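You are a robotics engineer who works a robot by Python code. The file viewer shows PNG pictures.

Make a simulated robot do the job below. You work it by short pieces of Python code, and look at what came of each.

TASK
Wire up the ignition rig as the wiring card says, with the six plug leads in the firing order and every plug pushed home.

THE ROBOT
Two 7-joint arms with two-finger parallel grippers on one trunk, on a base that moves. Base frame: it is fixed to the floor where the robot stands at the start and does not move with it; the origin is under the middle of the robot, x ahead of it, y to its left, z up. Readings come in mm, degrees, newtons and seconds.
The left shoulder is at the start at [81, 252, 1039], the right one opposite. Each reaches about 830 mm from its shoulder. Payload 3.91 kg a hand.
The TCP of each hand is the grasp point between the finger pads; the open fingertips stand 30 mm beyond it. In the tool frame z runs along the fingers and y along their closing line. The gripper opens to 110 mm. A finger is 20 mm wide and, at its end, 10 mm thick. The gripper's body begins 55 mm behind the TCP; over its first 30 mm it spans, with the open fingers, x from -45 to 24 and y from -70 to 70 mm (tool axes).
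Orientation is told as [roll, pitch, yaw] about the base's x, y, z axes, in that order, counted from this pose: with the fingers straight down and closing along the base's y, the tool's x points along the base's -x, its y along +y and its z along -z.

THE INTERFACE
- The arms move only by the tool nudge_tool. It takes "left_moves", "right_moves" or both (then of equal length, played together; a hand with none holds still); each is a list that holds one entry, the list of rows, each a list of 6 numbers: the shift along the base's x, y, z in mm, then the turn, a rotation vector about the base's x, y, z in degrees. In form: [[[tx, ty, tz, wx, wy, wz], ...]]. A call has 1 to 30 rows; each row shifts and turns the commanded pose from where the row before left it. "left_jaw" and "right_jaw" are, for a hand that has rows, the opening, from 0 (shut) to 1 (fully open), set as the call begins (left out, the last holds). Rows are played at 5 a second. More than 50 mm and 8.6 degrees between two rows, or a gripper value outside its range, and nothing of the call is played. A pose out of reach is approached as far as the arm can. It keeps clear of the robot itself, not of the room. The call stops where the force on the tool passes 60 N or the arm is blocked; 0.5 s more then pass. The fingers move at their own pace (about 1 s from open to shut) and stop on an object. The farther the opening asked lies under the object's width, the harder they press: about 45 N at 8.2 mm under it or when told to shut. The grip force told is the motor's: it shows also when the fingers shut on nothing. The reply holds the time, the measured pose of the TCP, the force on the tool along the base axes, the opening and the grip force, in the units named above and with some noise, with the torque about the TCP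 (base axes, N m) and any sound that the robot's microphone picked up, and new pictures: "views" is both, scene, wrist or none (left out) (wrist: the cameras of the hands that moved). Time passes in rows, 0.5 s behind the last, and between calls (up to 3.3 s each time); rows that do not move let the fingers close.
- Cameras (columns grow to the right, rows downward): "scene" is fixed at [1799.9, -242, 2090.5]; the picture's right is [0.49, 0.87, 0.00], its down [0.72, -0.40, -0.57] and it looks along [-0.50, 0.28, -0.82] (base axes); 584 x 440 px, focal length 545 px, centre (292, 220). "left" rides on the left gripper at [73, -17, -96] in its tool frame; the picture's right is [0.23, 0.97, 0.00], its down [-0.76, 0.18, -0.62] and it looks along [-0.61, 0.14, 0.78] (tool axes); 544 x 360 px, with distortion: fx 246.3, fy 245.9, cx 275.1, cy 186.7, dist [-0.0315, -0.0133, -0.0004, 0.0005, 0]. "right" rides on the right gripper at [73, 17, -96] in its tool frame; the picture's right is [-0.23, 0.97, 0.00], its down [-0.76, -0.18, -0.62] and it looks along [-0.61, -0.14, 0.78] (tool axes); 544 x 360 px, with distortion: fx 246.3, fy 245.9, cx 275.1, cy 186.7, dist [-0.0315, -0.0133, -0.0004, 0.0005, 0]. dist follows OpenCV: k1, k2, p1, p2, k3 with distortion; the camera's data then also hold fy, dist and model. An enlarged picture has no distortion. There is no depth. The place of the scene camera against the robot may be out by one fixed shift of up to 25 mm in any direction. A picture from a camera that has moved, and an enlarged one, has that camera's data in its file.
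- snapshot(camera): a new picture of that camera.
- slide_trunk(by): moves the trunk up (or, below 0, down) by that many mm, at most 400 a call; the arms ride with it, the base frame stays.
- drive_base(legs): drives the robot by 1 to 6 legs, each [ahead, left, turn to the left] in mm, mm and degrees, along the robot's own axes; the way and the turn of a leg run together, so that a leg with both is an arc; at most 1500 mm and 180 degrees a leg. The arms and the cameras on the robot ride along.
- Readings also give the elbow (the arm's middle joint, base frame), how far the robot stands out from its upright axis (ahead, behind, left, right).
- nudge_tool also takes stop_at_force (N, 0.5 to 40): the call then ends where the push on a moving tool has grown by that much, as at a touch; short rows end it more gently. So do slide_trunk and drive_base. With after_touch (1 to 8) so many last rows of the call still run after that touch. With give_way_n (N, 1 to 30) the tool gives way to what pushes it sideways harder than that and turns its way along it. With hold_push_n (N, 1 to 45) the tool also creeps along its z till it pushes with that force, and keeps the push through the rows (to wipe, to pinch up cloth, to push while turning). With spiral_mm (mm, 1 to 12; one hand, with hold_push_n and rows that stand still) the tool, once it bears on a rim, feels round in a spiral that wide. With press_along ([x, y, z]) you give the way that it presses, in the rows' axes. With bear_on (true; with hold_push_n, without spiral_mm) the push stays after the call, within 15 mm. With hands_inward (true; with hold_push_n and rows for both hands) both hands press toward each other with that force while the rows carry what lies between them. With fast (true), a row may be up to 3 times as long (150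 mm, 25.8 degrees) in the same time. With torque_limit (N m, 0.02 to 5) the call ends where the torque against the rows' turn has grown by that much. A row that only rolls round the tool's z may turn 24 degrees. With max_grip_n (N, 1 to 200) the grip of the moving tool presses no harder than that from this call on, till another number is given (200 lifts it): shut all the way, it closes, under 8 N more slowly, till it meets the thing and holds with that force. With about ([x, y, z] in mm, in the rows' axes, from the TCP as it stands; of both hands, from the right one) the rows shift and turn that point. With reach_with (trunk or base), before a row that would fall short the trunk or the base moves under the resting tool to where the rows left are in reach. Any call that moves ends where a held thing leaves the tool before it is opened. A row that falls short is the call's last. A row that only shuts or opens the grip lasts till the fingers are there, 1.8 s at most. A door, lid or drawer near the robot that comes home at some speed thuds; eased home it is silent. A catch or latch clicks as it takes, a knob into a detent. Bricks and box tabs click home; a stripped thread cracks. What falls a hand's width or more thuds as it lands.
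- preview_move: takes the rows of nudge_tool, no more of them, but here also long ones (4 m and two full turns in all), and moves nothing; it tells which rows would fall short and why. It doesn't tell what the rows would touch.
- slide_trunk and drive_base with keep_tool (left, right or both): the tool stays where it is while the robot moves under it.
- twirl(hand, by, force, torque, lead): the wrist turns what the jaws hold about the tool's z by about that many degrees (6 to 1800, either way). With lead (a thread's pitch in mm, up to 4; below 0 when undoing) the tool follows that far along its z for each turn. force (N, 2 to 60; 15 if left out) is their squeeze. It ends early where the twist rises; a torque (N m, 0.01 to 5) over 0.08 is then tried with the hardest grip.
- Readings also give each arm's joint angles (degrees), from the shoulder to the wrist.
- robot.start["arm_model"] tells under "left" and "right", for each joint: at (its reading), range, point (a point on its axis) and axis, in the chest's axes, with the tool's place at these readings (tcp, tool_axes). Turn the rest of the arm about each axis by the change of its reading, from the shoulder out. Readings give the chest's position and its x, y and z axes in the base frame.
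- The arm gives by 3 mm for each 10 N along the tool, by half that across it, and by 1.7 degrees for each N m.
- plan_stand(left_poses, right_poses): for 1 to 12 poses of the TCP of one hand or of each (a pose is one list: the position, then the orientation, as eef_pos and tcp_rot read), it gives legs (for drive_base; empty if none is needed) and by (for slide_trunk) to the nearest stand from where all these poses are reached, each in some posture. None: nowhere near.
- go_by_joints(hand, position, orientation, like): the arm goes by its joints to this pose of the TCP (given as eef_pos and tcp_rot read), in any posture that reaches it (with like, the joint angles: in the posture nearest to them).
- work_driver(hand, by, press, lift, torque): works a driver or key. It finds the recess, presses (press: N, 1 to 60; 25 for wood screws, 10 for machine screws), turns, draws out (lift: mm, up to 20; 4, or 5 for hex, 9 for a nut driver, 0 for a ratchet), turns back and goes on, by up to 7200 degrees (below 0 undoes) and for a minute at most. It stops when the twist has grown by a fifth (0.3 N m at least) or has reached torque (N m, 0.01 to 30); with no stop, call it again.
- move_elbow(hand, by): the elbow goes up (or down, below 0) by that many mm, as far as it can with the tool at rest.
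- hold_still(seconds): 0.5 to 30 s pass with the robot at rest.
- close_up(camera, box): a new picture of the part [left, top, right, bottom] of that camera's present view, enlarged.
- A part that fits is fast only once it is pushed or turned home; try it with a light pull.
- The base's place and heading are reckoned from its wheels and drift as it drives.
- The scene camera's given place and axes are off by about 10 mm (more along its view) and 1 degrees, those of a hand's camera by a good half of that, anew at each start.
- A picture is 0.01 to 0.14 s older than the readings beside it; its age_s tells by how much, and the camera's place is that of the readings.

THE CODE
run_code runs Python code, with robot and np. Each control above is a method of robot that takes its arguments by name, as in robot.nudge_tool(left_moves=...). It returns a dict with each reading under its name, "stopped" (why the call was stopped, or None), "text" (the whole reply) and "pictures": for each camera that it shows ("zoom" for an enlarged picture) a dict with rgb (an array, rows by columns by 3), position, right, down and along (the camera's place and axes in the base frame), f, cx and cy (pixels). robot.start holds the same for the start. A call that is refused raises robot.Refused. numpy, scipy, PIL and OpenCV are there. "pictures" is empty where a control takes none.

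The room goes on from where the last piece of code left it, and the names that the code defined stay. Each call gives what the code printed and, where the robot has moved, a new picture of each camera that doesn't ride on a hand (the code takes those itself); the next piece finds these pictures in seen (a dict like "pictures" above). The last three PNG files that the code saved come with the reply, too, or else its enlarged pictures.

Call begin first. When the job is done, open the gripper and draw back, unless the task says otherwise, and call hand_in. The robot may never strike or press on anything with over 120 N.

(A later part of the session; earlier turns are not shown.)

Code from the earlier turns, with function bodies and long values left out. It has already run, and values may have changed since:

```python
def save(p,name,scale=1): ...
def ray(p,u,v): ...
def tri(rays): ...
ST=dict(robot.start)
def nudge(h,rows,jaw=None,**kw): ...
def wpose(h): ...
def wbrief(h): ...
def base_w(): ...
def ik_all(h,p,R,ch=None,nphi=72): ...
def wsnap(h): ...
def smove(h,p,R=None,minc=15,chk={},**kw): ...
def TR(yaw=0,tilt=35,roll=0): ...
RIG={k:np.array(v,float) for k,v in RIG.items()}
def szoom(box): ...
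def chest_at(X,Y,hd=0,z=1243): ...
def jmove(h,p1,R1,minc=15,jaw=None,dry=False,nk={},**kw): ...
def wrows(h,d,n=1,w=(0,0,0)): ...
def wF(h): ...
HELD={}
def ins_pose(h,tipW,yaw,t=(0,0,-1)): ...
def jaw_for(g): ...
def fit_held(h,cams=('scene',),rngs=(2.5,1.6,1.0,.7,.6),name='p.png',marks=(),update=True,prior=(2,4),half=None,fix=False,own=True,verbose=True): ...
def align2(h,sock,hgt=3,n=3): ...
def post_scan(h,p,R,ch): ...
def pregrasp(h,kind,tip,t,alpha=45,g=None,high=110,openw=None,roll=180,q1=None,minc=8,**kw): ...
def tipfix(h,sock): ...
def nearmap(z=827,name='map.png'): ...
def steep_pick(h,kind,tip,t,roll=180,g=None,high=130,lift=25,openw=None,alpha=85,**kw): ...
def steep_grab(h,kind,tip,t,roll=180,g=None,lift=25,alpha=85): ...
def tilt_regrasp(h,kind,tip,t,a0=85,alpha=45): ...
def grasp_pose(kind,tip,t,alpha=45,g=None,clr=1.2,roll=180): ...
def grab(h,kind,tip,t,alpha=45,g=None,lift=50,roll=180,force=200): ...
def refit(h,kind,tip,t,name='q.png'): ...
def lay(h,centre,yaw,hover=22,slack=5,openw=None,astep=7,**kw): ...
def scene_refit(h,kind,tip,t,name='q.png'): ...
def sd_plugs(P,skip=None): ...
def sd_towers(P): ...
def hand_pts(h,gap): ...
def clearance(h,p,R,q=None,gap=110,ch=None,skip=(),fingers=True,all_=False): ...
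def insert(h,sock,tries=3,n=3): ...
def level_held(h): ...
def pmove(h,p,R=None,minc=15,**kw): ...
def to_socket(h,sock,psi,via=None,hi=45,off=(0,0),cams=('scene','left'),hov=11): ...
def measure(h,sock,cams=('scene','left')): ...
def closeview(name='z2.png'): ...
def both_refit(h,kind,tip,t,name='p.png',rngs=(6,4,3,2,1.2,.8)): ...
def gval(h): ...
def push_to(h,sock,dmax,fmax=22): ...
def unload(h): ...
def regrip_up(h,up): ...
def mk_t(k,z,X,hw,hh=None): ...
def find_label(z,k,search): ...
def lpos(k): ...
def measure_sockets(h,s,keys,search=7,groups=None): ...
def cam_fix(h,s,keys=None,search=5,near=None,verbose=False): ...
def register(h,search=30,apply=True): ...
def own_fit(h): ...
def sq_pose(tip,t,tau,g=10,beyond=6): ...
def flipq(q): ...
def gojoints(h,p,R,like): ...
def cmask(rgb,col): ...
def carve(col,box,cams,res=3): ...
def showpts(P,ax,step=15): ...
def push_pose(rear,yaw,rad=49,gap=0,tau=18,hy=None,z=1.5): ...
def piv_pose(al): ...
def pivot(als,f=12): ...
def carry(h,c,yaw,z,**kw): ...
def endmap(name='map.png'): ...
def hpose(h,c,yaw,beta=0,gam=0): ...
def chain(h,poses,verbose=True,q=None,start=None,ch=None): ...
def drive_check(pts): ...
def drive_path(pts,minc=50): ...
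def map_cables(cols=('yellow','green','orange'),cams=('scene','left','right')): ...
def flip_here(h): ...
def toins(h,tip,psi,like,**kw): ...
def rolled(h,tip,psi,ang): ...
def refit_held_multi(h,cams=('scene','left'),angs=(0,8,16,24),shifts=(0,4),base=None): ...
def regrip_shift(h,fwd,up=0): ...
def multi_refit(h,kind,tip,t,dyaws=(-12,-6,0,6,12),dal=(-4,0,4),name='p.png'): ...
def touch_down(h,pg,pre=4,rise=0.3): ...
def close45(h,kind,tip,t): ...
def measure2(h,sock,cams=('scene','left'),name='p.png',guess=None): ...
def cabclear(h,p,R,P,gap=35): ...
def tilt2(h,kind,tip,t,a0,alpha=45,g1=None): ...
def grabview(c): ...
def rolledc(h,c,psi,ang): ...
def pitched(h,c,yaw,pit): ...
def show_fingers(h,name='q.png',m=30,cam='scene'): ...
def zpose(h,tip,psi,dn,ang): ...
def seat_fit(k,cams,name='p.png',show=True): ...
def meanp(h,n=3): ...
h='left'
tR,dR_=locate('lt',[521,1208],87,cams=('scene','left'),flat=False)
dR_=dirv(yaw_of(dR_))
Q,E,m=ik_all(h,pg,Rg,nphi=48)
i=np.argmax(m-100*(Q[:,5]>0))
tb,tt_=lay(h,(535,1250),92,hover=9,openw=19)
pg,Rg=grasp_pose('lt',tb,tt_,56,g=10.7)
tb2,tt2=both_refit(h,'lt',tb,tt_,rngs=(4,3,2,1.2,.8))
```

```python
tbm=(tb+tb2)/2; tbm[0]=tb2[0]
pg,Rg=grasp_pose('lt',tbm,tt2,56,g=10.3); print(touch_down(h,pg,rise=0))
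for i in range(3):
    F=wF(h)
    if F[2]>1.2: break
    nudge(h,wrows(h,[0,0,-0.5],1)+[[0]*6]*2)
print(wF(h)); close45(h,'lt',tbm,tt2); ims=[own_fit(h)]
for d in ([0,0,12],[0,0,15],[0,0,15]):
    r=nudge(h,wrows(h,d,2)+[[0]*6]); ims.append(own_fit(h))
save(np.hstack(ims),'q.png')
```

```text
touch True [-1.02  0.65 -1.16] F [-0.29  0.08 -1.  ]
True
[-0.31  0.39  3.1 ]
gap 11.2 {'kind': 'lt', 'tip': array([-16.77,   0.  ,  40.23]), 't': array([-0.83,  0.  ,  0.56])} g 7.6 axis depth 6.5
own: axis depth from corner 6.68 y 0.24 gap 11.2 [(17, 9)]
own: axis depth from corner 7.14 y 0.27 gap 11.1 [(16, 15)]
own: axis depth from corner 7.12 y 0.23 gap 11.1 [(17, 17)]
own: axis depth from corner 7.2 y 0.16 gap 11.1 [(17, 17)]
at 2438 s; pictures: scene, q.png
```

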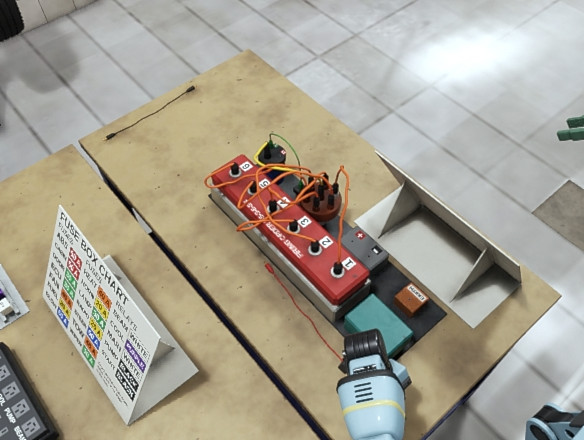

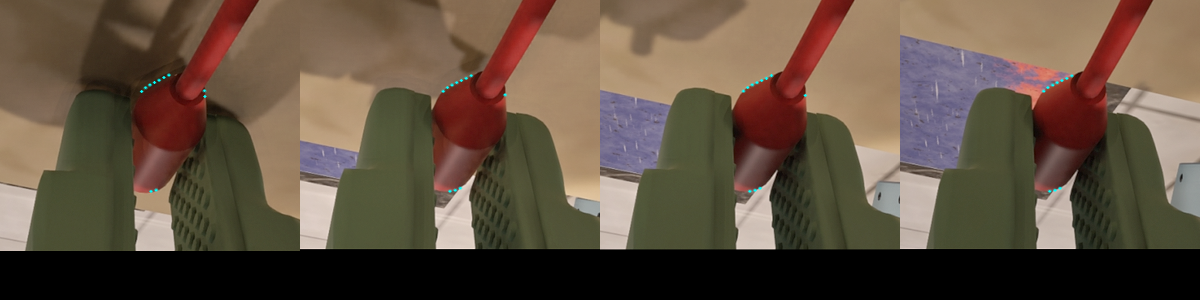

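```python
WP=[((536,1230,890),91,3),((536,1212,960),91,22),((532,1170,1080),92,50),((528,1110,1200),93,75),((524,1050,1330),94,88),((515,1040,1455),95,90)]
ok=chain(h,[pitched(h,*w) for w in WP]); print(ok)
if ok:
    for w in WP[:4]: pmove(h,*pitched(h,*w),step=10,astep=3,minc=8,stop_at_force=4); own_fit(h)
save(szoom([230,170,480,420])['rgb'],'a.png'); save(wsnap(h),'l.png',2); save(wsnap('right'),'r.png',2)
```

```text
[ 536. 1229.  914.] {'ok': np.True_, 'clear': (63.7, 'table', [10.0, -10.0, 30.0]), 'margin': 9.2, 'jump': 4, 'q': [63.0, 56.0, -69.0, 99.0, 89.0, -106.0, -137.0]}
[ 536. 1219.  983.] {'ok': np.True_, 'clear': (80.5, 'table', [10.0, -10.0, 30.0]), 'margin': 10.8, 'jump': 5, 'q': [67.0, 66.0, -63.0, 116.0, 85.0, -100.0, -131.0]}
[ 531. 1187. 1097.] {'ok': np.True_, 'clear': (118.8, 'teal', [10.0, 20.0, 30.0]), 'margin': 13.4, 'jump': 3, 'q': [79.0, 73.0, -59.0, 131.0, 79.0, -93.0, -124.0]}
[ 527. 1132. 1209.] {'ok': np.True_, 'clear': (206.9, 'teal', [-10.0, 20.0, 30.0]), 'margin': 12.4, 'jump': 4, 'q': [98.0, 72.0, -64.0, 131.0, 69.0, -87.0, -121.0]}
[ 522. 1074. 1333.] {'ok': np.True_, 'clear': (279.1, 'card2', [10.0, -20.0, 30.0]), 'margin': 14.7, 'jump': 4, 'q': [118.0, 64.0, -73.0, 117.0, 67.0, -86.0, -125.0]}
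[ 513. 1064. 1457.] {'ok': np.True_, 'clear': (322.6, 'card2', [-10.0, -20.0, 30.0]), 'margin': 23.9, 'jump': 4, 'q': [135.0, 53.0, -77.0, 99.0, 74.0, -91.0, -132.0]}
True
left W [ 535.3  1228.72  912.5 ] z [-0.01, 0.52, -0.85] x [0.02, -0.85, -0.52] F [ 0.43 -0.32  0.3 ] gap 11.1 g 44.4 q [63, 56, -68, 99, 89, -106, -137] elb [ 713. 1379. 1123.] stop None
own: axis depth from corner 7.23 y 0.15 gap 11.1 [(17, 16)]
left W [ 537.64 1218.48  983.6 ] z [-0.01, 0.2, -0.98] x [0.02, -0.98, -0.2] F [-0.1  -0.39  0.1 ] gap 11.1 g 45.1 q [66, 66, -61, 117, 85, -100, -131] elb [ 744. 1410. 1165.] stop None
own: axis depth from corner 7.13 y 0.26 gap 11.1 [(17, 17)]
left W [ 530.21 1185.99 1098.8 ] z [0.01, -0.27, -0.96] x [0.03, -0.96, 0.27] F [ 0.08  0.29 -1.2 ] gap 11.1 g 44.7 q [75, 72, -54, 131, 78, -96, -124] elb [ 762. 1428. 1208.] stop None
own: axis depth from corner 7.12 y 0.18 gap 11.1 [(16, 16)]
left W [ 526.73 1132.58 1206.8 ] z [0.04, -0.65, -0.76] x [0.04, -0.76, 0.65] F [ 0.9   0.28 -0.7 ] gap 11.1 g 44.5 q [83, 69, -47, 131, 66, -94, -123] elb [ 755. 1407. 1221.] stop None
own: axis depth from corner 7.23 y 0.25 gap 11.1 [(16, 16)]
at 2456 s; pictures: scene, a.png, l.png, r.png
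```

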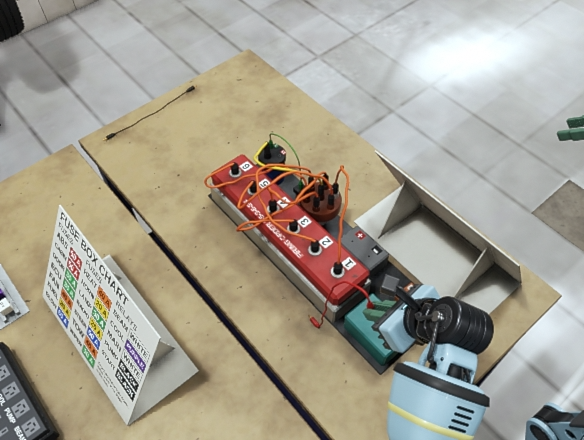

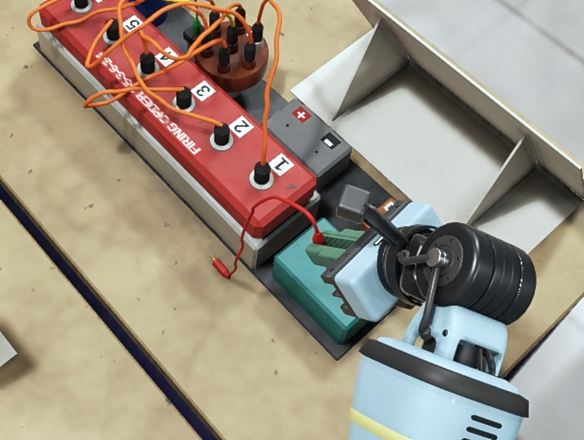

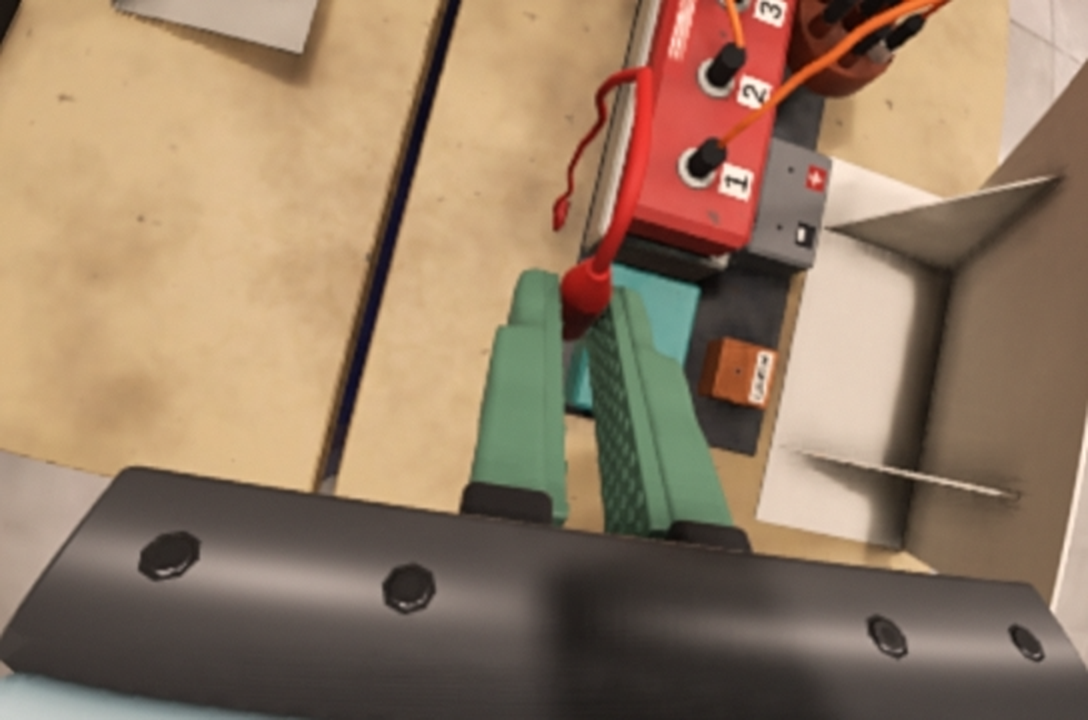

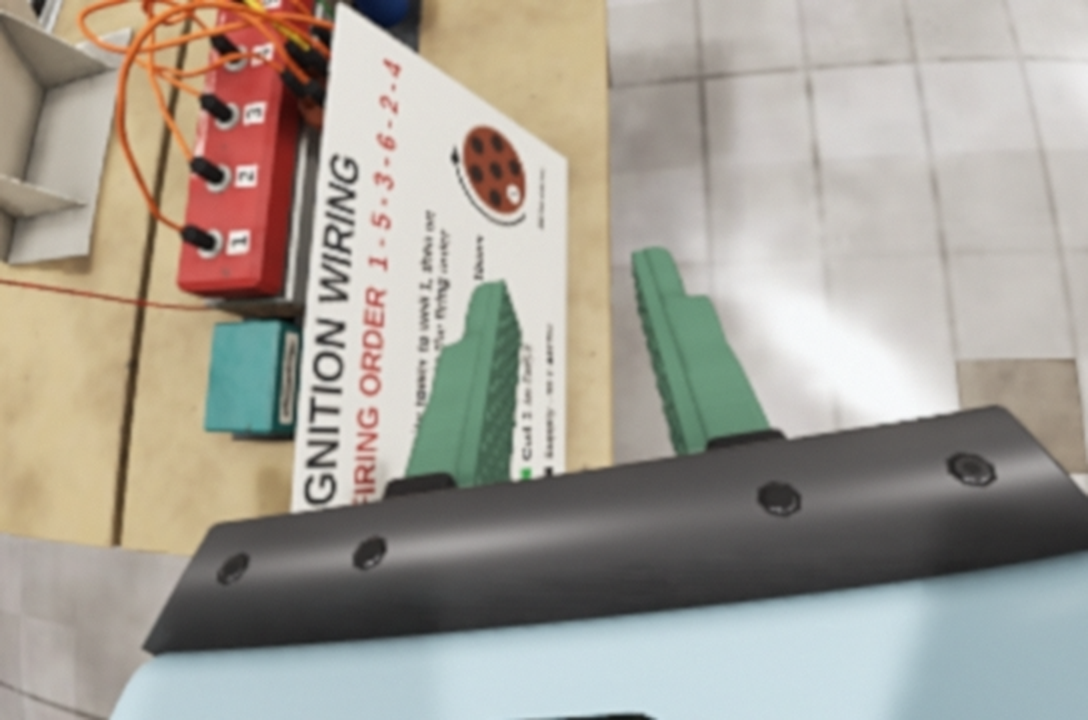

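```python
for w in [((526,1100,1320),94,88),((520,1110,1420),95,90)]: pmove(h,*pitched(h,*w),step=10,astep=3,minc=8,stop_at_force=4); own_fit(h)
robot.hold_still(seconds=4)
sc=szoom([280,190,440,350]); save(sc['rgb'],'a.png'); sl=wsnap(h); save(sl,'l.png',2); sr=wsnap('right'); save(sr,'r.png',2)
```

```text
left W [ 525.07 1122.47 1325.1 ] z [0.05, -0.81, -0.59] x [0.04, -0.59, 0.81] F [ 1.04 -0.38  0.6 ] gap 11.1 g 45.0 q [95, 63, -42, 127, 64, -99, -126] elb [ 739. 1380. 1252.] stop None
own: axis depth from corner 4.73 y -0.19 gap 11.1 [(20, 10)]
left W [ 518.65 1134.12 1419.  ] z [0.07, -0.82, -0.56] x [0.05, -0.56, 0.83] F [-0.05  0.22  0.1 ] gap 11.1 g 45.0 q [116, 58, -51, 117, 70, -105, -127] elb [ 721. 1367. 1320.] stop None
own: axis depth from corner 6.93 y 0.15 gap 11.1 [(16, 14)]
at 2472 s; pictures: scene, a.png, l.png, r.png
```

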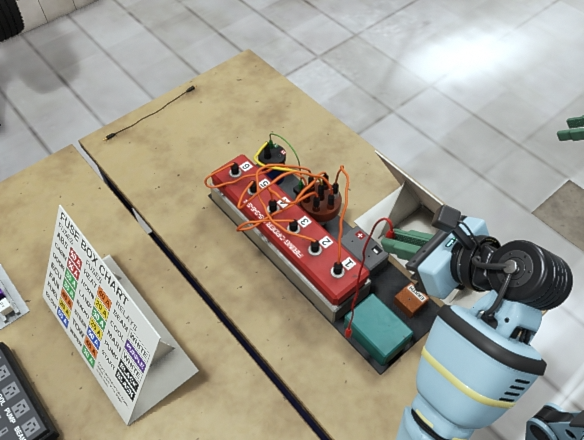

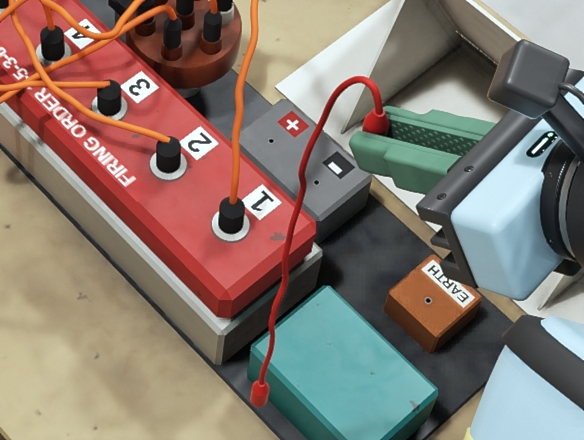

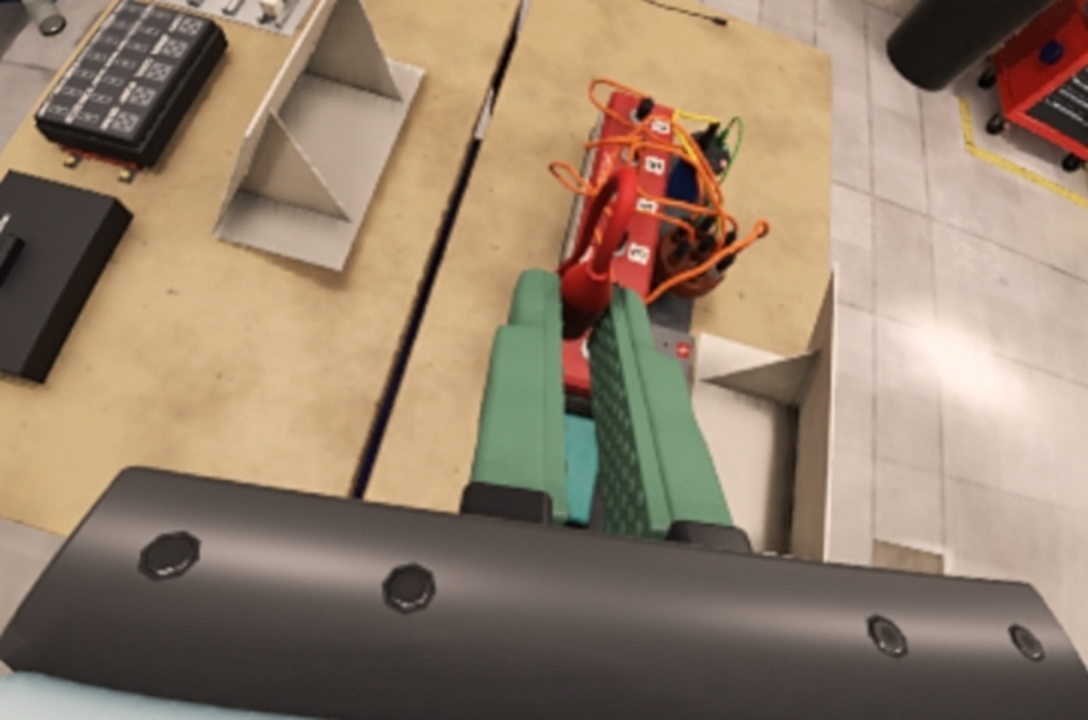

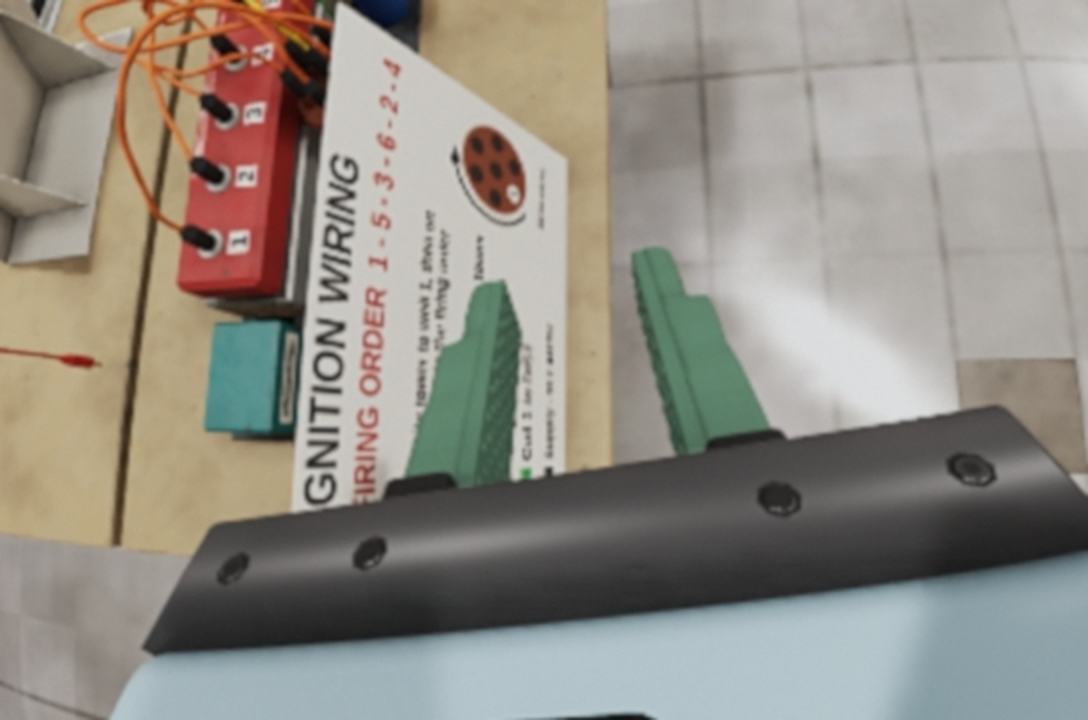

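```python
X,e=tri([ray(sc,258,409),ray(sr,49.5,182.5)]); p,R=wpose(h); tipP=p+R@HELD[h]['tip']; off=X-tipP; print(X,e,tipP,off)
tp,tt=fit_held(h,('scene',),update=False)
WL=[((400,1130,1400),-90,34,0),((215,1100,1400),-95,30,0),((205,900,1390),-98,22,0),((195,715,1350),-100,12,0),((180,705,1230),-100,14,0)]
for b in ((200,1564),(140,1545)):
    ch=chest_at(*b,-90); print(b,[post_scan(h,*zpose(h,*w),ch) for w in WL])
```

```text
[ 526.93 1069.19  972.72] [3.9, 3.9] [ 520.82 1110.43 1382.48] [   6.11  -41.25 -409.76]
held left tip [-18.38   0.88  40.68] t [-85.34   0.24  52.13] d [-1.61  0.88  0.45] | tilt [-0.37  2.46] [(14, 14), (15, 12)]
(200, 1564) [(45, 18, 424, [145, 47, -76, 117, 83, -97, -111]), (59, 23, 385, [147, 19, -84, 104, 76, -90, -99]), (87, 35, 324, [130, 12, -86, 74, 56, -69, -119]), None, None]
(140, 1545) [(58, 23, 398, [-8, 123, 73, 121, -87, 82, 62]), (52, 21, 355, [149, 30, -84, 113, -101, 89, 80]), (102, 41, 314, [126, 22, -78, 85, 53, -74, -121]), (57, 23, 233, [120, 0, -94, 30, -118, 33, 40]), (59, 24, 157, [110, 1, -96, 35, -135, 30, 56])]
at 2472 s; pictures: p.png
```

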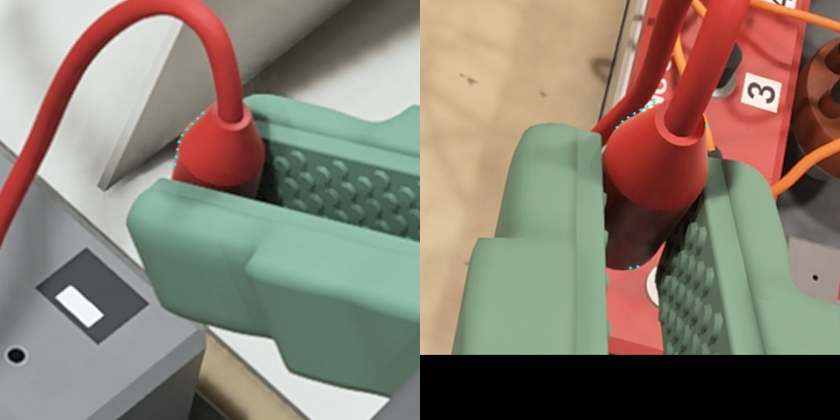

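```python
print({k:v for k,v in ST.items() if 'stand' in k or 'out' in k or 'reach' in k or 'extent' in k}); print([k for k in ST.keys()])
r=robot.hold_still(seconds=.5); print(r['text'][-700:])
WL=[((400,1130,1400),-90,34,0),((215,1100,1400),-95,30,0),((205,900,1390),-98,26,0),((195,710,1330),-100,22,0),((180,700,1225),-100,22,0)]
for b in ((200,1560,-90),(200,1560,-100),(200,1560,-110),(230,1555,-110)):
    ch=chest_at(*b); print(b,[(lambda x:x and x[1])(post_scan(h,*zpose(h,*w),ch)) for w in WL],post_scan(h,*ins_pose(h,RIG['sp']-[0,0,12],-72),ch))
```

```text
{'stands out': [476.0, 280.0, 599.0, 595.0], "left joints allow a turn about the tool's z of": [40.0, -300.0], 'left hand out of reach, approached as far as the arm can': 'row 2 (row 2: joint 1, 6 at its end (1 is at the shoulder); short by 17.0 mm and 5.0 degrees)', 'right hand out of reach, approached as far as the arm can': 'row 10 (row 10: the arm is stretched; short by 3.0 mm and 0.0 degrees)', "right joints allow a turn about the tool's z of": [290.0, -50.0]}
['stopped', 'text', 'clock', 'left_eef_pos', 'left_tcp_rot', 'left_force', 'left_ft_torque', 'left_finger_gap', 'left_grasp_force', 'left_joint angles', 'left_elbow', 'right_eef_pos', 'right_tcp_rot', 'right_force', 'right_ft_torque', 'right_finger_gap', 'right_grasp_force', 'right_joint angles', 'right_elbow', 'trunk travel left (down, up)', 'robot x, y, heading', 'stands out', 'chest position', 'chest axes', 'pictures', 'arm_model', "left joints allow a turn about the tool's z of", 'left hand out of reach, approached as far as the arm can', 'right hand out of reach, approached as far as the arm can', "right joints allow a turn about the tool's z of", 'left_mean force', 'right_mean force', 'stopped in row 7 (right hand)', 'stopped in row 9 (right hand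)', 'stopped in row 10 (right hand)', 'heard', 'stopped in row 6 (right hand)', 'stopped in row 4 (right hand)', 'stopped in row 19 (right hand)', 'stopped in row 8 (right hand)', 'stopped in row 5 (right hand)', 'stopped in row 13 (right hand)', 'stopped in row 17 (right hand)', 'stopped in row 2 (right hand)', 'stopped in row 14 (right hand)', 'stopped in row 3 (right hand)', 'stopped in row 16 (right hand)', 'stops so far', 'stopped in leg 1', 'stopped in row 18 (right hand)', 'stopped in row 8 (left hand)', 'stopped in row 7 (left hand)']
2, 117.4, 70.3, -105.3, -126.8]
left_elbow: [1781.2, -1.7, 1320.2]
right_eef_pos: [1348.9, 666.4, 1270.1]
right_tcp_rot: [0.2, 48.0, 24.5]
right_force: [0.3, -0.3, 0.6]
right_mean force: [-0.52, -0.13, 0.16]
right_ft_torque: [0.01, -0.01, -0.02]
right_finger_gap: 35.2
right_grasp_force: 0.1
right_joint angles: [125.6, 62.0, -87.4, 129.9, 73.4, -77.2, -118.1]
right_elbow: [1528.7, 1017.8, 1328.2]
trunk travel left (down, up): [-499.0, 15.0]
robot x, y, heading: [1837.8, 550.9, -165.2]
stands out: [476.0, 280.0, 599.0, 595.0]
chest position: [1844.2, 553.3, 1251.2]
chest axes: [[-0.9502, -0.2524, -0.1826], [0.2567, -0.9665, 0.0], [-0.1765, -0.0469, 0.9832]]
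stops so far: 2, the hardest at 63 N
(200, 1560, -90) [18, 23, 33, None, None] (78, 31, 100, [81, 8, -95, 60, 15, -67, -84])
(200, 1560, -100) [21, 16, 37, None, 23] (95, 38, 97, [89, 22, -109, 75, 23, -72, -70])
(200, 1560, -110) [16, 12, 32, 43, 48] (90, 37, 90, [88, 37, -108, 88, 20, -78, -66])
(230, 1555, -110) [17, 14, 31, 42, 44] (86, 35, 86, [87, 33, -105, 85, 20, -80, -67])
at 2473 s; pictures: scene
```

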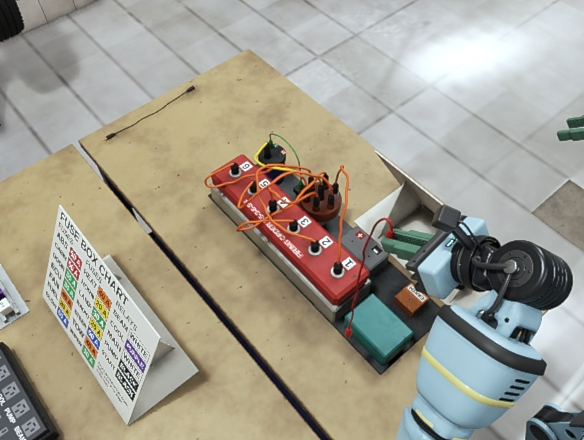

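```python
pr,Rr=wpose('right'); qr=np.array(ST['right_joint angles']); print(pr)
c=jmove('right',[-170,1260,1120],TR(-140,12,0),dry=True)
if c['ok'] and c['clear'][0]>60 and c['margin']>5:
    jmove('right',[-170,1260,1120],TR(-140,12,0),jaw=1.0); save(wsnap('right'),'r.png',2)
```

```text
[ -36.43 1123.53 1269.5 ]
{'ok': True, 'clear': (189.3, 'card', [-10.0, -28.0, 30.0]), 'other': 438, 'margin': 6, 'jump': 15, 'q1': [126, 82, -104, 138, 89, -98, -75], 'n': 10}
right W [-168.96 1259.9  1119.3 ] z [-0.16, -0.14, -0.98] x [-0.75, -0.63, 0.21] F [ 0.89 -0.55  0.1 ] gap 110.0 g 0.0 q [116, 82, -93, 138, 88, -100, -75] elb [-378. 1474. 1268.] stop None
at 2475 s; pictures: scene, r.png
```

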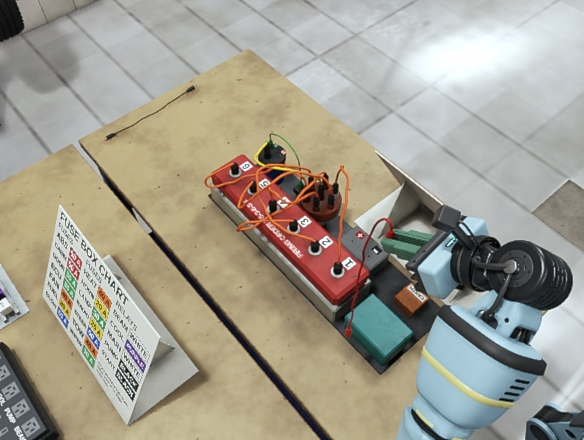

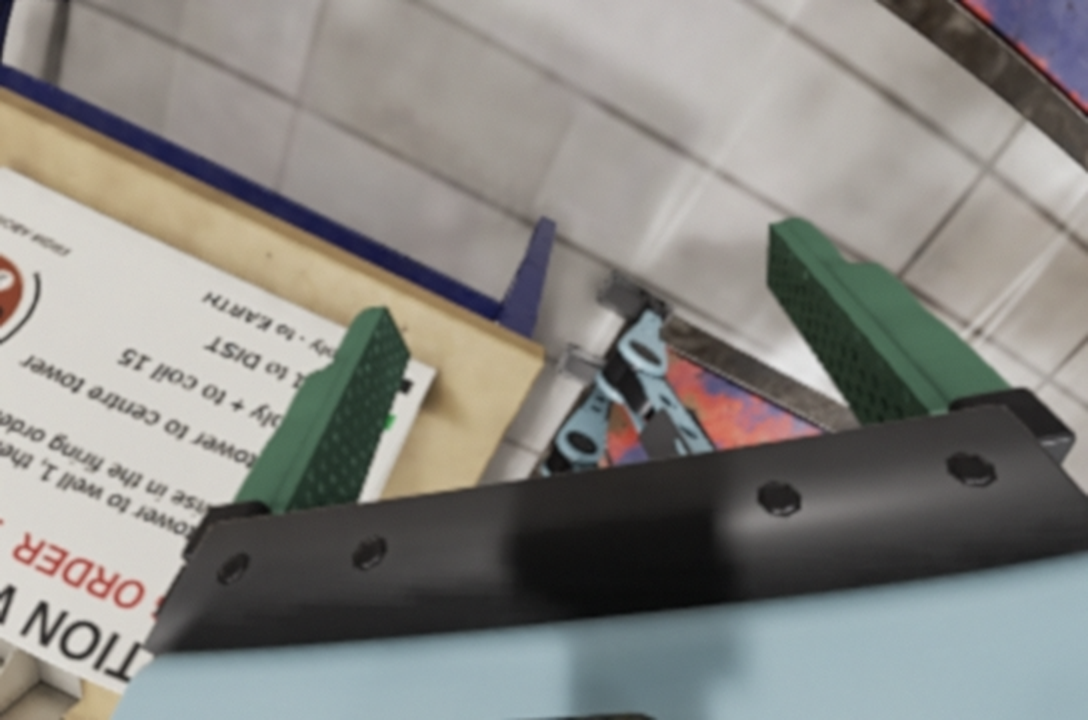

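```python
jmove('right',pr,Rr,q1=qr,jaw=jaw_for(60))
pmove(h,*zpose(h,(530,1140,1425),-85,34,0),step=8,astep=3)
drive_path([(205,1562,-108)]); robot.hold_still(seconds=2); wbrief(h); print(register(h,search=15,apply=True)); print(base_w())
WL=[((230,1080,1410),-98,32,0),((205,1000,1400),-98,29,0),((205,880,1390),-98,26,0),((195,720,1340),-100,23,0),((175,695,1250),-100,22,0)]
print(chain(h,[zpose(h,*w) for w in WL])); save(wsnap(h),'l.png',2)
```

```text
right W [ -35.57 1124.44 1272.8 ] z [0.12, -0.73, -0.67] x [0.12, -0.66, 0.74] F [0.12 0.07 0.6 ] gap 59.8 g 0.1 q [126, 62, -86, 130, 74, -78, -118] elb [-331. 1387. 1323.] stop None
left W [ 527.13 1164.35 1460.8 ] z [0.07, -0.83, -0.56] x [0.04, -0.56, 0.83] F [-0.13 -0.48  0.3 ] gap 11.1 g 45.0 q [129, 59, -56, 114, 78, -107, -128] elb [ 723. 1388. 1351.] stop None
drive clearance (190, 'right', 'card', [205.0, 1562.0, -90.0])
base [ 203.71 1563.61 -107.84] stop None []
left W [ 392.5  1082.18 1459.4 ] z [-0.19, -0.81, -0.56] x [-0.13, -0.55, 0.83] F [ 0.67  0.96 -0.4 ] gap 11.1 g 45.5 q [129, 59, -56, 114, 78, -107, -128] elb [ 648. 1229. 1351.] stop None
register: too few ['n1', 'n3']
None
[ 203.71 1563.61 -107.84]
[ 234. 1105. 1446.] {'ok': np.True_, 'clear': (314.6, 'card', [-10.0, 20.0, 30.0]), 'margin': 6.5, 'jump': 4, 'q': [138.0, 36.0, -74.0, 112.0, 73.0, -107.0, -102.0]}
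[ 209. 1027. 1434.] {'ok': np.True_, 'clear': (300.3, 'card', [-10.0, 20.0, 30.0]), 'margin': 9.9, 'jump': 3, 'q': [133.0, 34.0, -78.0, 103.0, 62.0, -98.0, -109.0]}
[ 209.  909. 1423.] {'ok': np.True_, 'clear': (290.1, 'card', [-10.0, 20.0, 30.0]), 'margin': 20.2, 'jump': 4, 'q': [129.0, 32.0, -86.0, 85.0, 56.0, -81.0, -118.0]}
[ 200.  750. 1371.] {'ok': np.True_, 'clear': (242.4, 'card', [-45.0, 20.0, -55.0]), 'margin': 34.8, 'jump': 10, 'q': [121.0, 17.0, -92.0, 42.0, 59.0, -51.0, -137.0]}
[ 180.  726. 1281.] {'ok': np.True_, 'clear': (148.6, 'card', [-45.0, 20.0, -55.0]), 'margin': 36.8, 'jump': 2, 'q': [112.0, 15.0, -91.0, 39.0, 50.0, -44.0, -131.0]}
True
at 2489 s; pictures: scene, l.png
```

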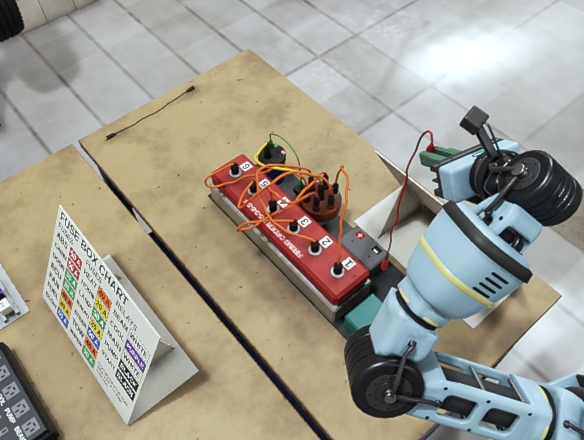

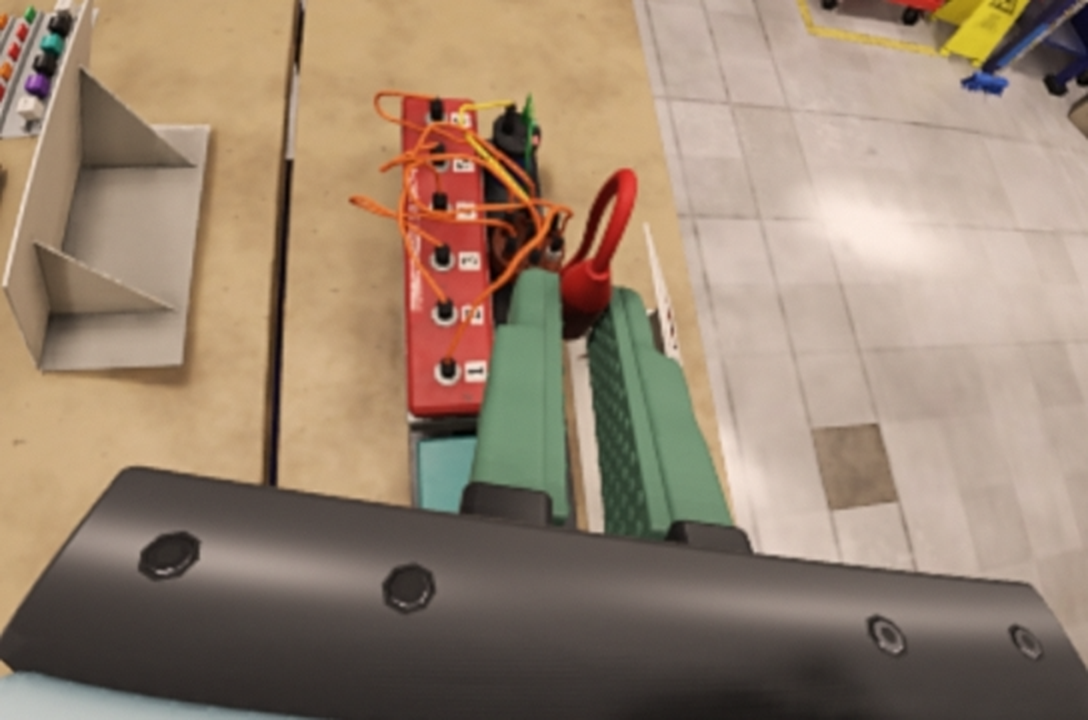

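```python
WL=[((260,1050,1410),-100,32,0),((212,980,1400),-98,29,0),((210,880,1390),-98,26,0),((200,720,1340),-100,23,0),((175,695,1265),-100,22,0)]
for w in WL: pmove(h,*zpose(h,*w),step=7,astep=2,minc=10,stop_at_force=3)
robot.hold_still(seconds=3); own_fit(h)
sc=szoom([280,40,440,220]); save(sc['rgb'],'a.png'); save(wsnap(h),'l.png',2); save(wsnap('right'),'r.png',2)
```

```text
left W [ 264.45 1073.18 1447.2 ] z [-0.15, -0.83, -0.53] x [-0.09, -0.52, 0.85] F [-0.31 -1.16 -0.9 ] gap 11.1 g 45.0 q [136, 42, -74, 111, 72, -102, -110] elb [ 565. 1206. 1407.] stop None
left W [ 214.31 1009.35 1434.1 ] z [-0.12, -0.87, -0.48] x [-0.07, -0.48, 0.88] F [-0.42 -0.41 -0.8 ] gap 11.1 g 44.5 q [132, 34, -79, 101, 61, -96, -111] elb [ 520. 1187. 1400.] stop None
left W [ 215.61  906.75 1422.3 ] z [-0.12, -0.89, -0.45] x [-0.06, -0.44, 0.89] F [-0.12  0.34 -1.  ] gap 11.1 g 45.4 q [128, 33, -83, 85, 55, -82, -120] elb [ 502. 1169. 1379.] stop None
left W [ 205.62  749.82 1371.4 ] z [-0.16, -0.91, -0.39] x [-0.07, -0.38, 0.92] F [ 0.36 -0.2   0.  ] gap 11.1 g 44.8 q [118, 19, -84, 44, 53, -54, -139] elb [ 419. 1151. 1340.] stop None
left W [ 177.25  725.72 1295.7 ] z [-0.16, -0.91, -0.38] x [-0.07, -0.37, 0.93] F [ 0.41 -0.01  0.2 ] gap 11.1 g 45.3 q [111, 14, -85, 36, 48, -46, -136] elb [ 384. 1146. 1305.] stop None
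own: axis depth from corner 6.99 y 0.23 gap 11.1 [(18, 18)]
at 2519 s; pictures: scene, a.png, l.png, r.png
```

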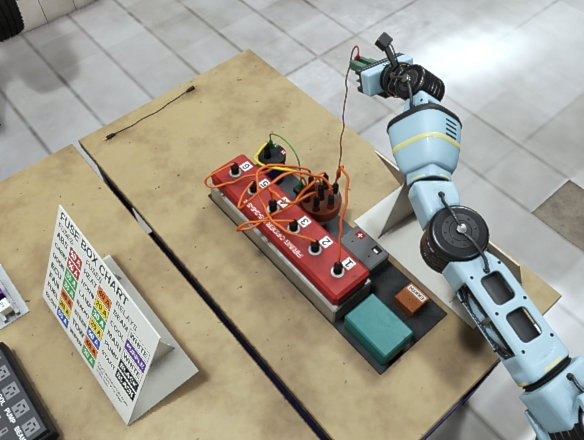

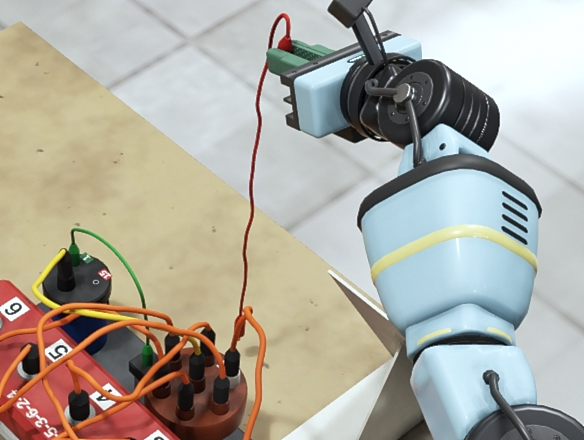

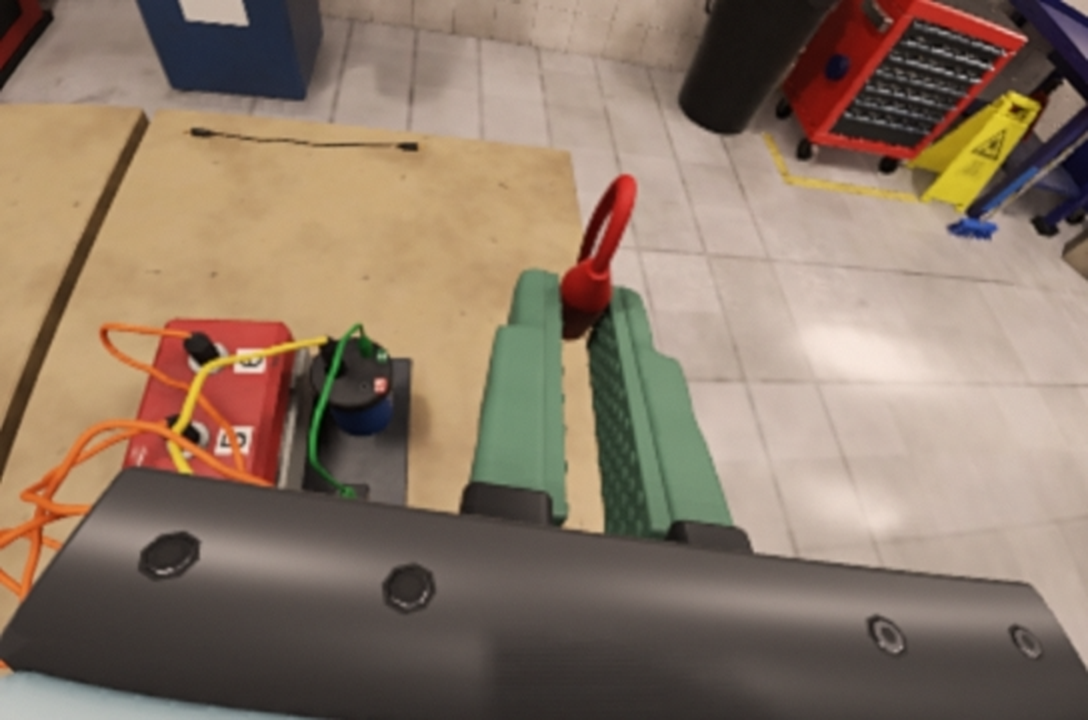

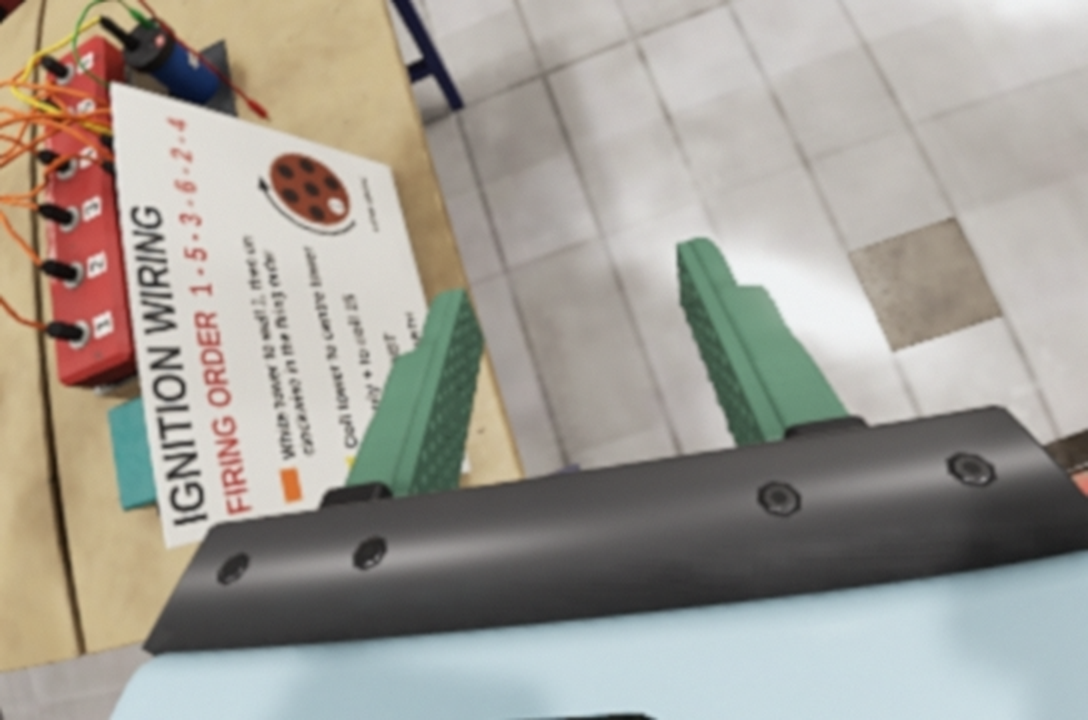

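```python
dn0=np.degrees(np.arcsin(HELD[h]['t'][2])); print(dn0)
WL=[((160,675,1250),-100,22,0),((162,690,1215),-100,23,0),((190,765,1180),-97,26,0),((240,860,1130),-90,30,0),((272,900,1070),-84,dn0,0),((292,895,990),-76,dn0,0)]
ok=chain(h,[zpose(h,*w) for w in WL]+[ins_pose(h,RIG['sp']+[0,0,30],-72),ins_pose(h,RIG['sp']-[0,0,12],-72)])
if ok:
    pmove(h,*zpose(h,*WL[0]),step=6,astep=2); robot.hold_still(seconds=2)
    for w in WL[1:]: smove(h,*zpose(h,*w),step=8,astep=2,minc=10,stop_at_force=3)
own_fit(h); closeview(); save(wsnap(h),'l.png',2)
```

```text
34.10235639982532
[ 165.  706. 1281.] {'ok': False, 'why': 'noik', 'at': array([ 165.39,  705.55, 1280.61])}
own: axis depth from corner 6.99 y 0.23 gap 11.1 [(18, 18)]
at 2519 s; pictures: z2.png, l.png
```

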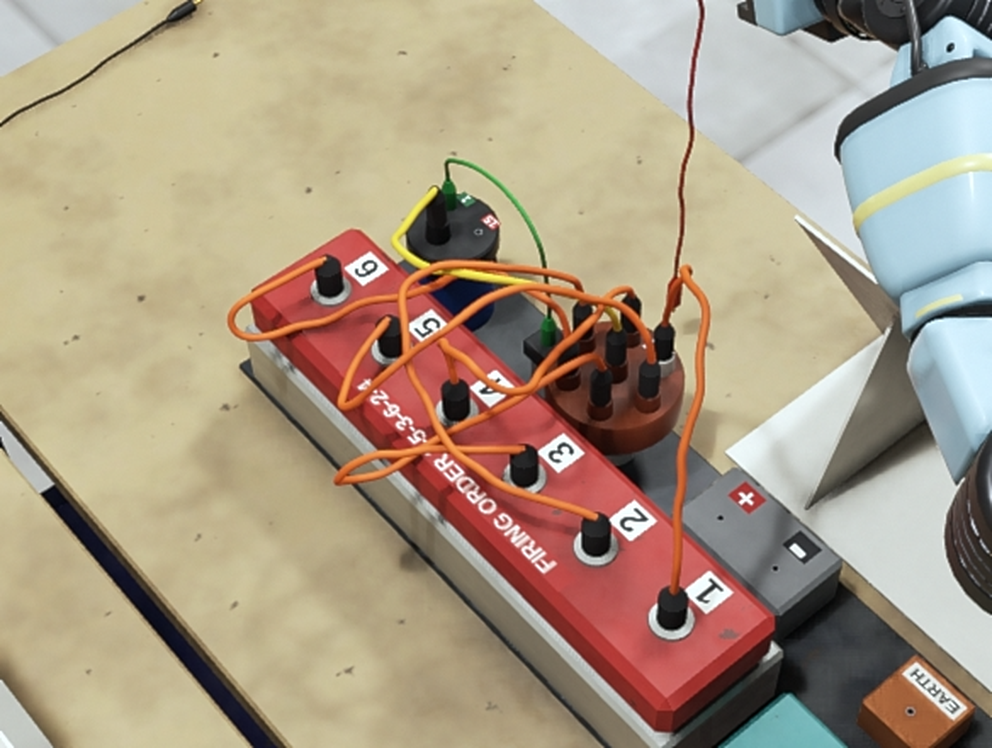

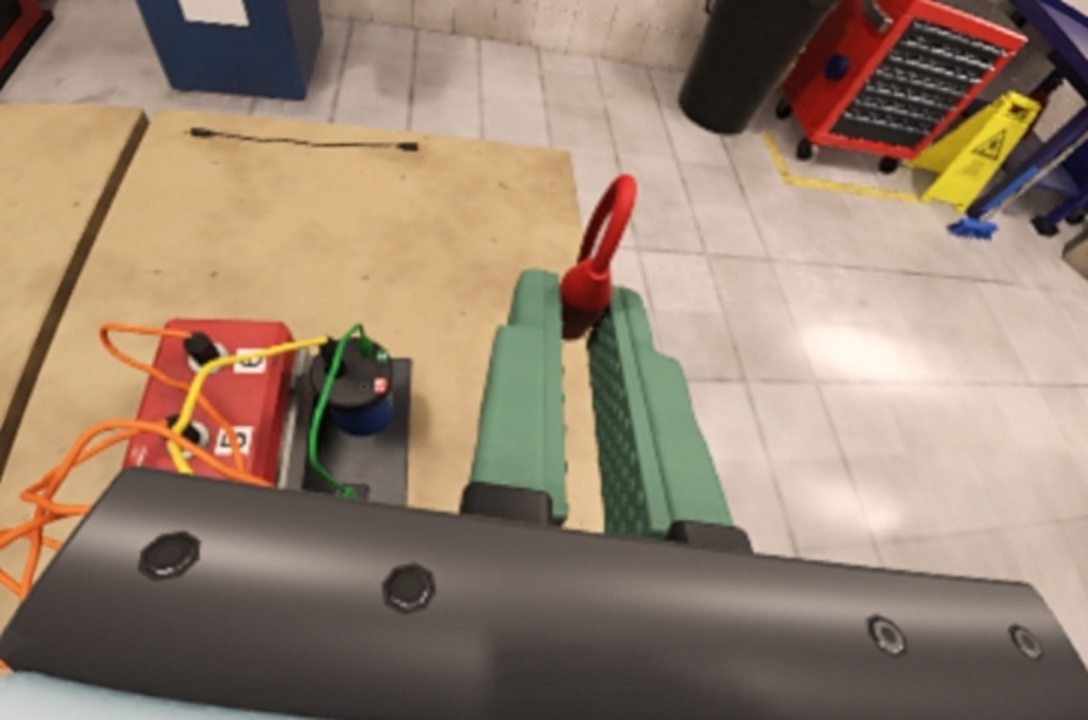

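```python
WL=[((175,695,1235),-100,22,0),((178,700,1200),-100,22,0),((195,765,1175),-97,26,0),((240,860,1130),-90,30,0),((272,900,1070),-84,dn0,0),((292,895,990),-76,dn0,0)]
ok=chain(h,[zpose(h,*w) for w in WL]+[ins_pose(h,RIG['sp']+[0,0,30],-72),ins_pose(h,RIG['sp']-[0,0,12],-72)])
if ok:
    for w in WL: smove(h,*zpose(h,*w),step=8,astep=2,minc=10,stop_at_force=3)
own_fit(h); closeview(); save(wsnap(h),'l.png',2); save(wsnap('right'),'r.png',2)
```

```text
[ 180.  726. 1266.] {'ok': np.True_, 'clear': (133.8, 'card', [-45.0, 20.0, -55.0]), 'margin': 36.7, 'jump': 3, 'q': [108.0, 16.0, -86.0, 41.0, 44.0, -45.0, -130.0]}
[ 183.  731. 1231.] {'ok': np.True_, 'clear': (100.5, 'card', [-45.0, 20.0, -55.0]), 'margin': 40.5, 'jump': 3, 'q': [105.0, 19.0, -87.0, 47.0, 39.0, -45.0, -124.0]}
[ 199.  794. 1208.] {'ok': np.True_, 'clear': (80.8, 'card', [-10.0, 20.0, 30.0]), 'margin': 46.0, 'jump': 10, 'q': [103.0, 29.0, -86.0, 72.0, 34.0, -61.0, -113.0]}
[ 240.  886. 1165.] {'ok': np.True_, 'clear': (62.6, 'card', [-24.0, 70.0, -55.0]), 'margin': 34.0, 'jump': 6, 'q': [99.0, 39.0, -85.0, 99.0, 30.0, -81.0, -100.0]}
[ 270.  924. 1106.] {'ok': np.True_, 'clear': (38.4, 'card', [-24.0, 70.0, -55.0]), 'margin': 26.9, 'jump': 2, 'q': [93.0, 43.0, -86.0, 106.0, 28.0, -88.0, -92.0]}
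[ 286.  918. 1026.] {'ok': np.True_, 'clear': (34.5, 'card', [-24.0, 70.0, -115.0]), 'margin': 25.9, 'jump': 2, 'q': [84.0, 40.0, -87.0, 101.0, 20.0, -89.0, -84.0]}
[296. 889. 950.] {'ok': np.True_, 'clear': (28.0, 'engine', [-24.0, -70.0, -55.0]), 'margin': 27.6, 'jump': 4, 'q': [78.0, 36.0, -88.0, 86.0, 15.0, -82.0, -81.0]}
[296. 889. 908.] {'ok': np.True_, 'clear': (-0.7, 'supply', [-10.0, -10.0, 30.0]), 'margin': 35.0, 'jump': 3, 'q': [74.0, 33.0, -88.0, 81.0, 11.0, -78.0, -78.0]}
left W [ 183.52  725.18 1265.8 ] z [-0.15, -0.91, -0.37] x [-0.06, -0.37, 0.93] F [-0.09 -1.11  0.6 ] gap 11.1 g 44.6 q [108, 16, -86, 42, 44, -45, -130] elb [ 401. 1142. 1286.] stop None
left W [ 184.06  729.9  1231.4 ] z [-0.16, -0.91, -0.38] x [-0.06, -0.37, 0.93] F [ 0.1  -0.03  0.2 ] gap 11.1 g 45.2 q [107, 19, -90, 47, 41, -44, -123] elb [ 417. 1138. 1277.] stop None
left W [ 198.27  794.42 1208.  ] z [-0.11, -0.89, -0.44] x [-0.05, -0.43, 0.9] F [ 0.72  0.74 -0.9 ] gap 11.1 g 45.1 q [106, 29, -90, 72, 36, -60, -111] elb [ 469. 1138. 1269.] stop None
left W [ 239.85  889.   1163.9 ] z [-0.0, -0.87, -0.5] x [0.0, -0.5, 0.87] F [-0.04 -0.92 -0.4 ] gap 11.1 g 45.3 q [104, 40, -92, 99, 32, -79, -96] elb [ 535. 1149. 1259.] stop None
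left W [ 270.17  921.58 1107.7 ] z [0.08, -0.82, -0.56] x [0.06, -0.56, 0.83] F [-0.04  0.63 -0.6 ] gap 11.1 g 44.5 q [99, 43, -93, 106, 32, -85, -88] elb [ 550. 1157. 1235.] stop None
left W [ 285.88  916.46 1025.1 ] z [0.2, -0.8, -0.56] x [0.14, -0.55, 0.83] F [-0.29 -1.48 -0.7 ] gap 11.1 g 44.9 q [92, 40, -97, 100, 25, -87, -79] elb [ 537. 1152. 1202.] stop None
own: axis depth from corner 6.79 y 0.26 gap 11.1 [(17, 17)]
at 2542 s; pictures: scene, z2.png, l.png, r.png
```

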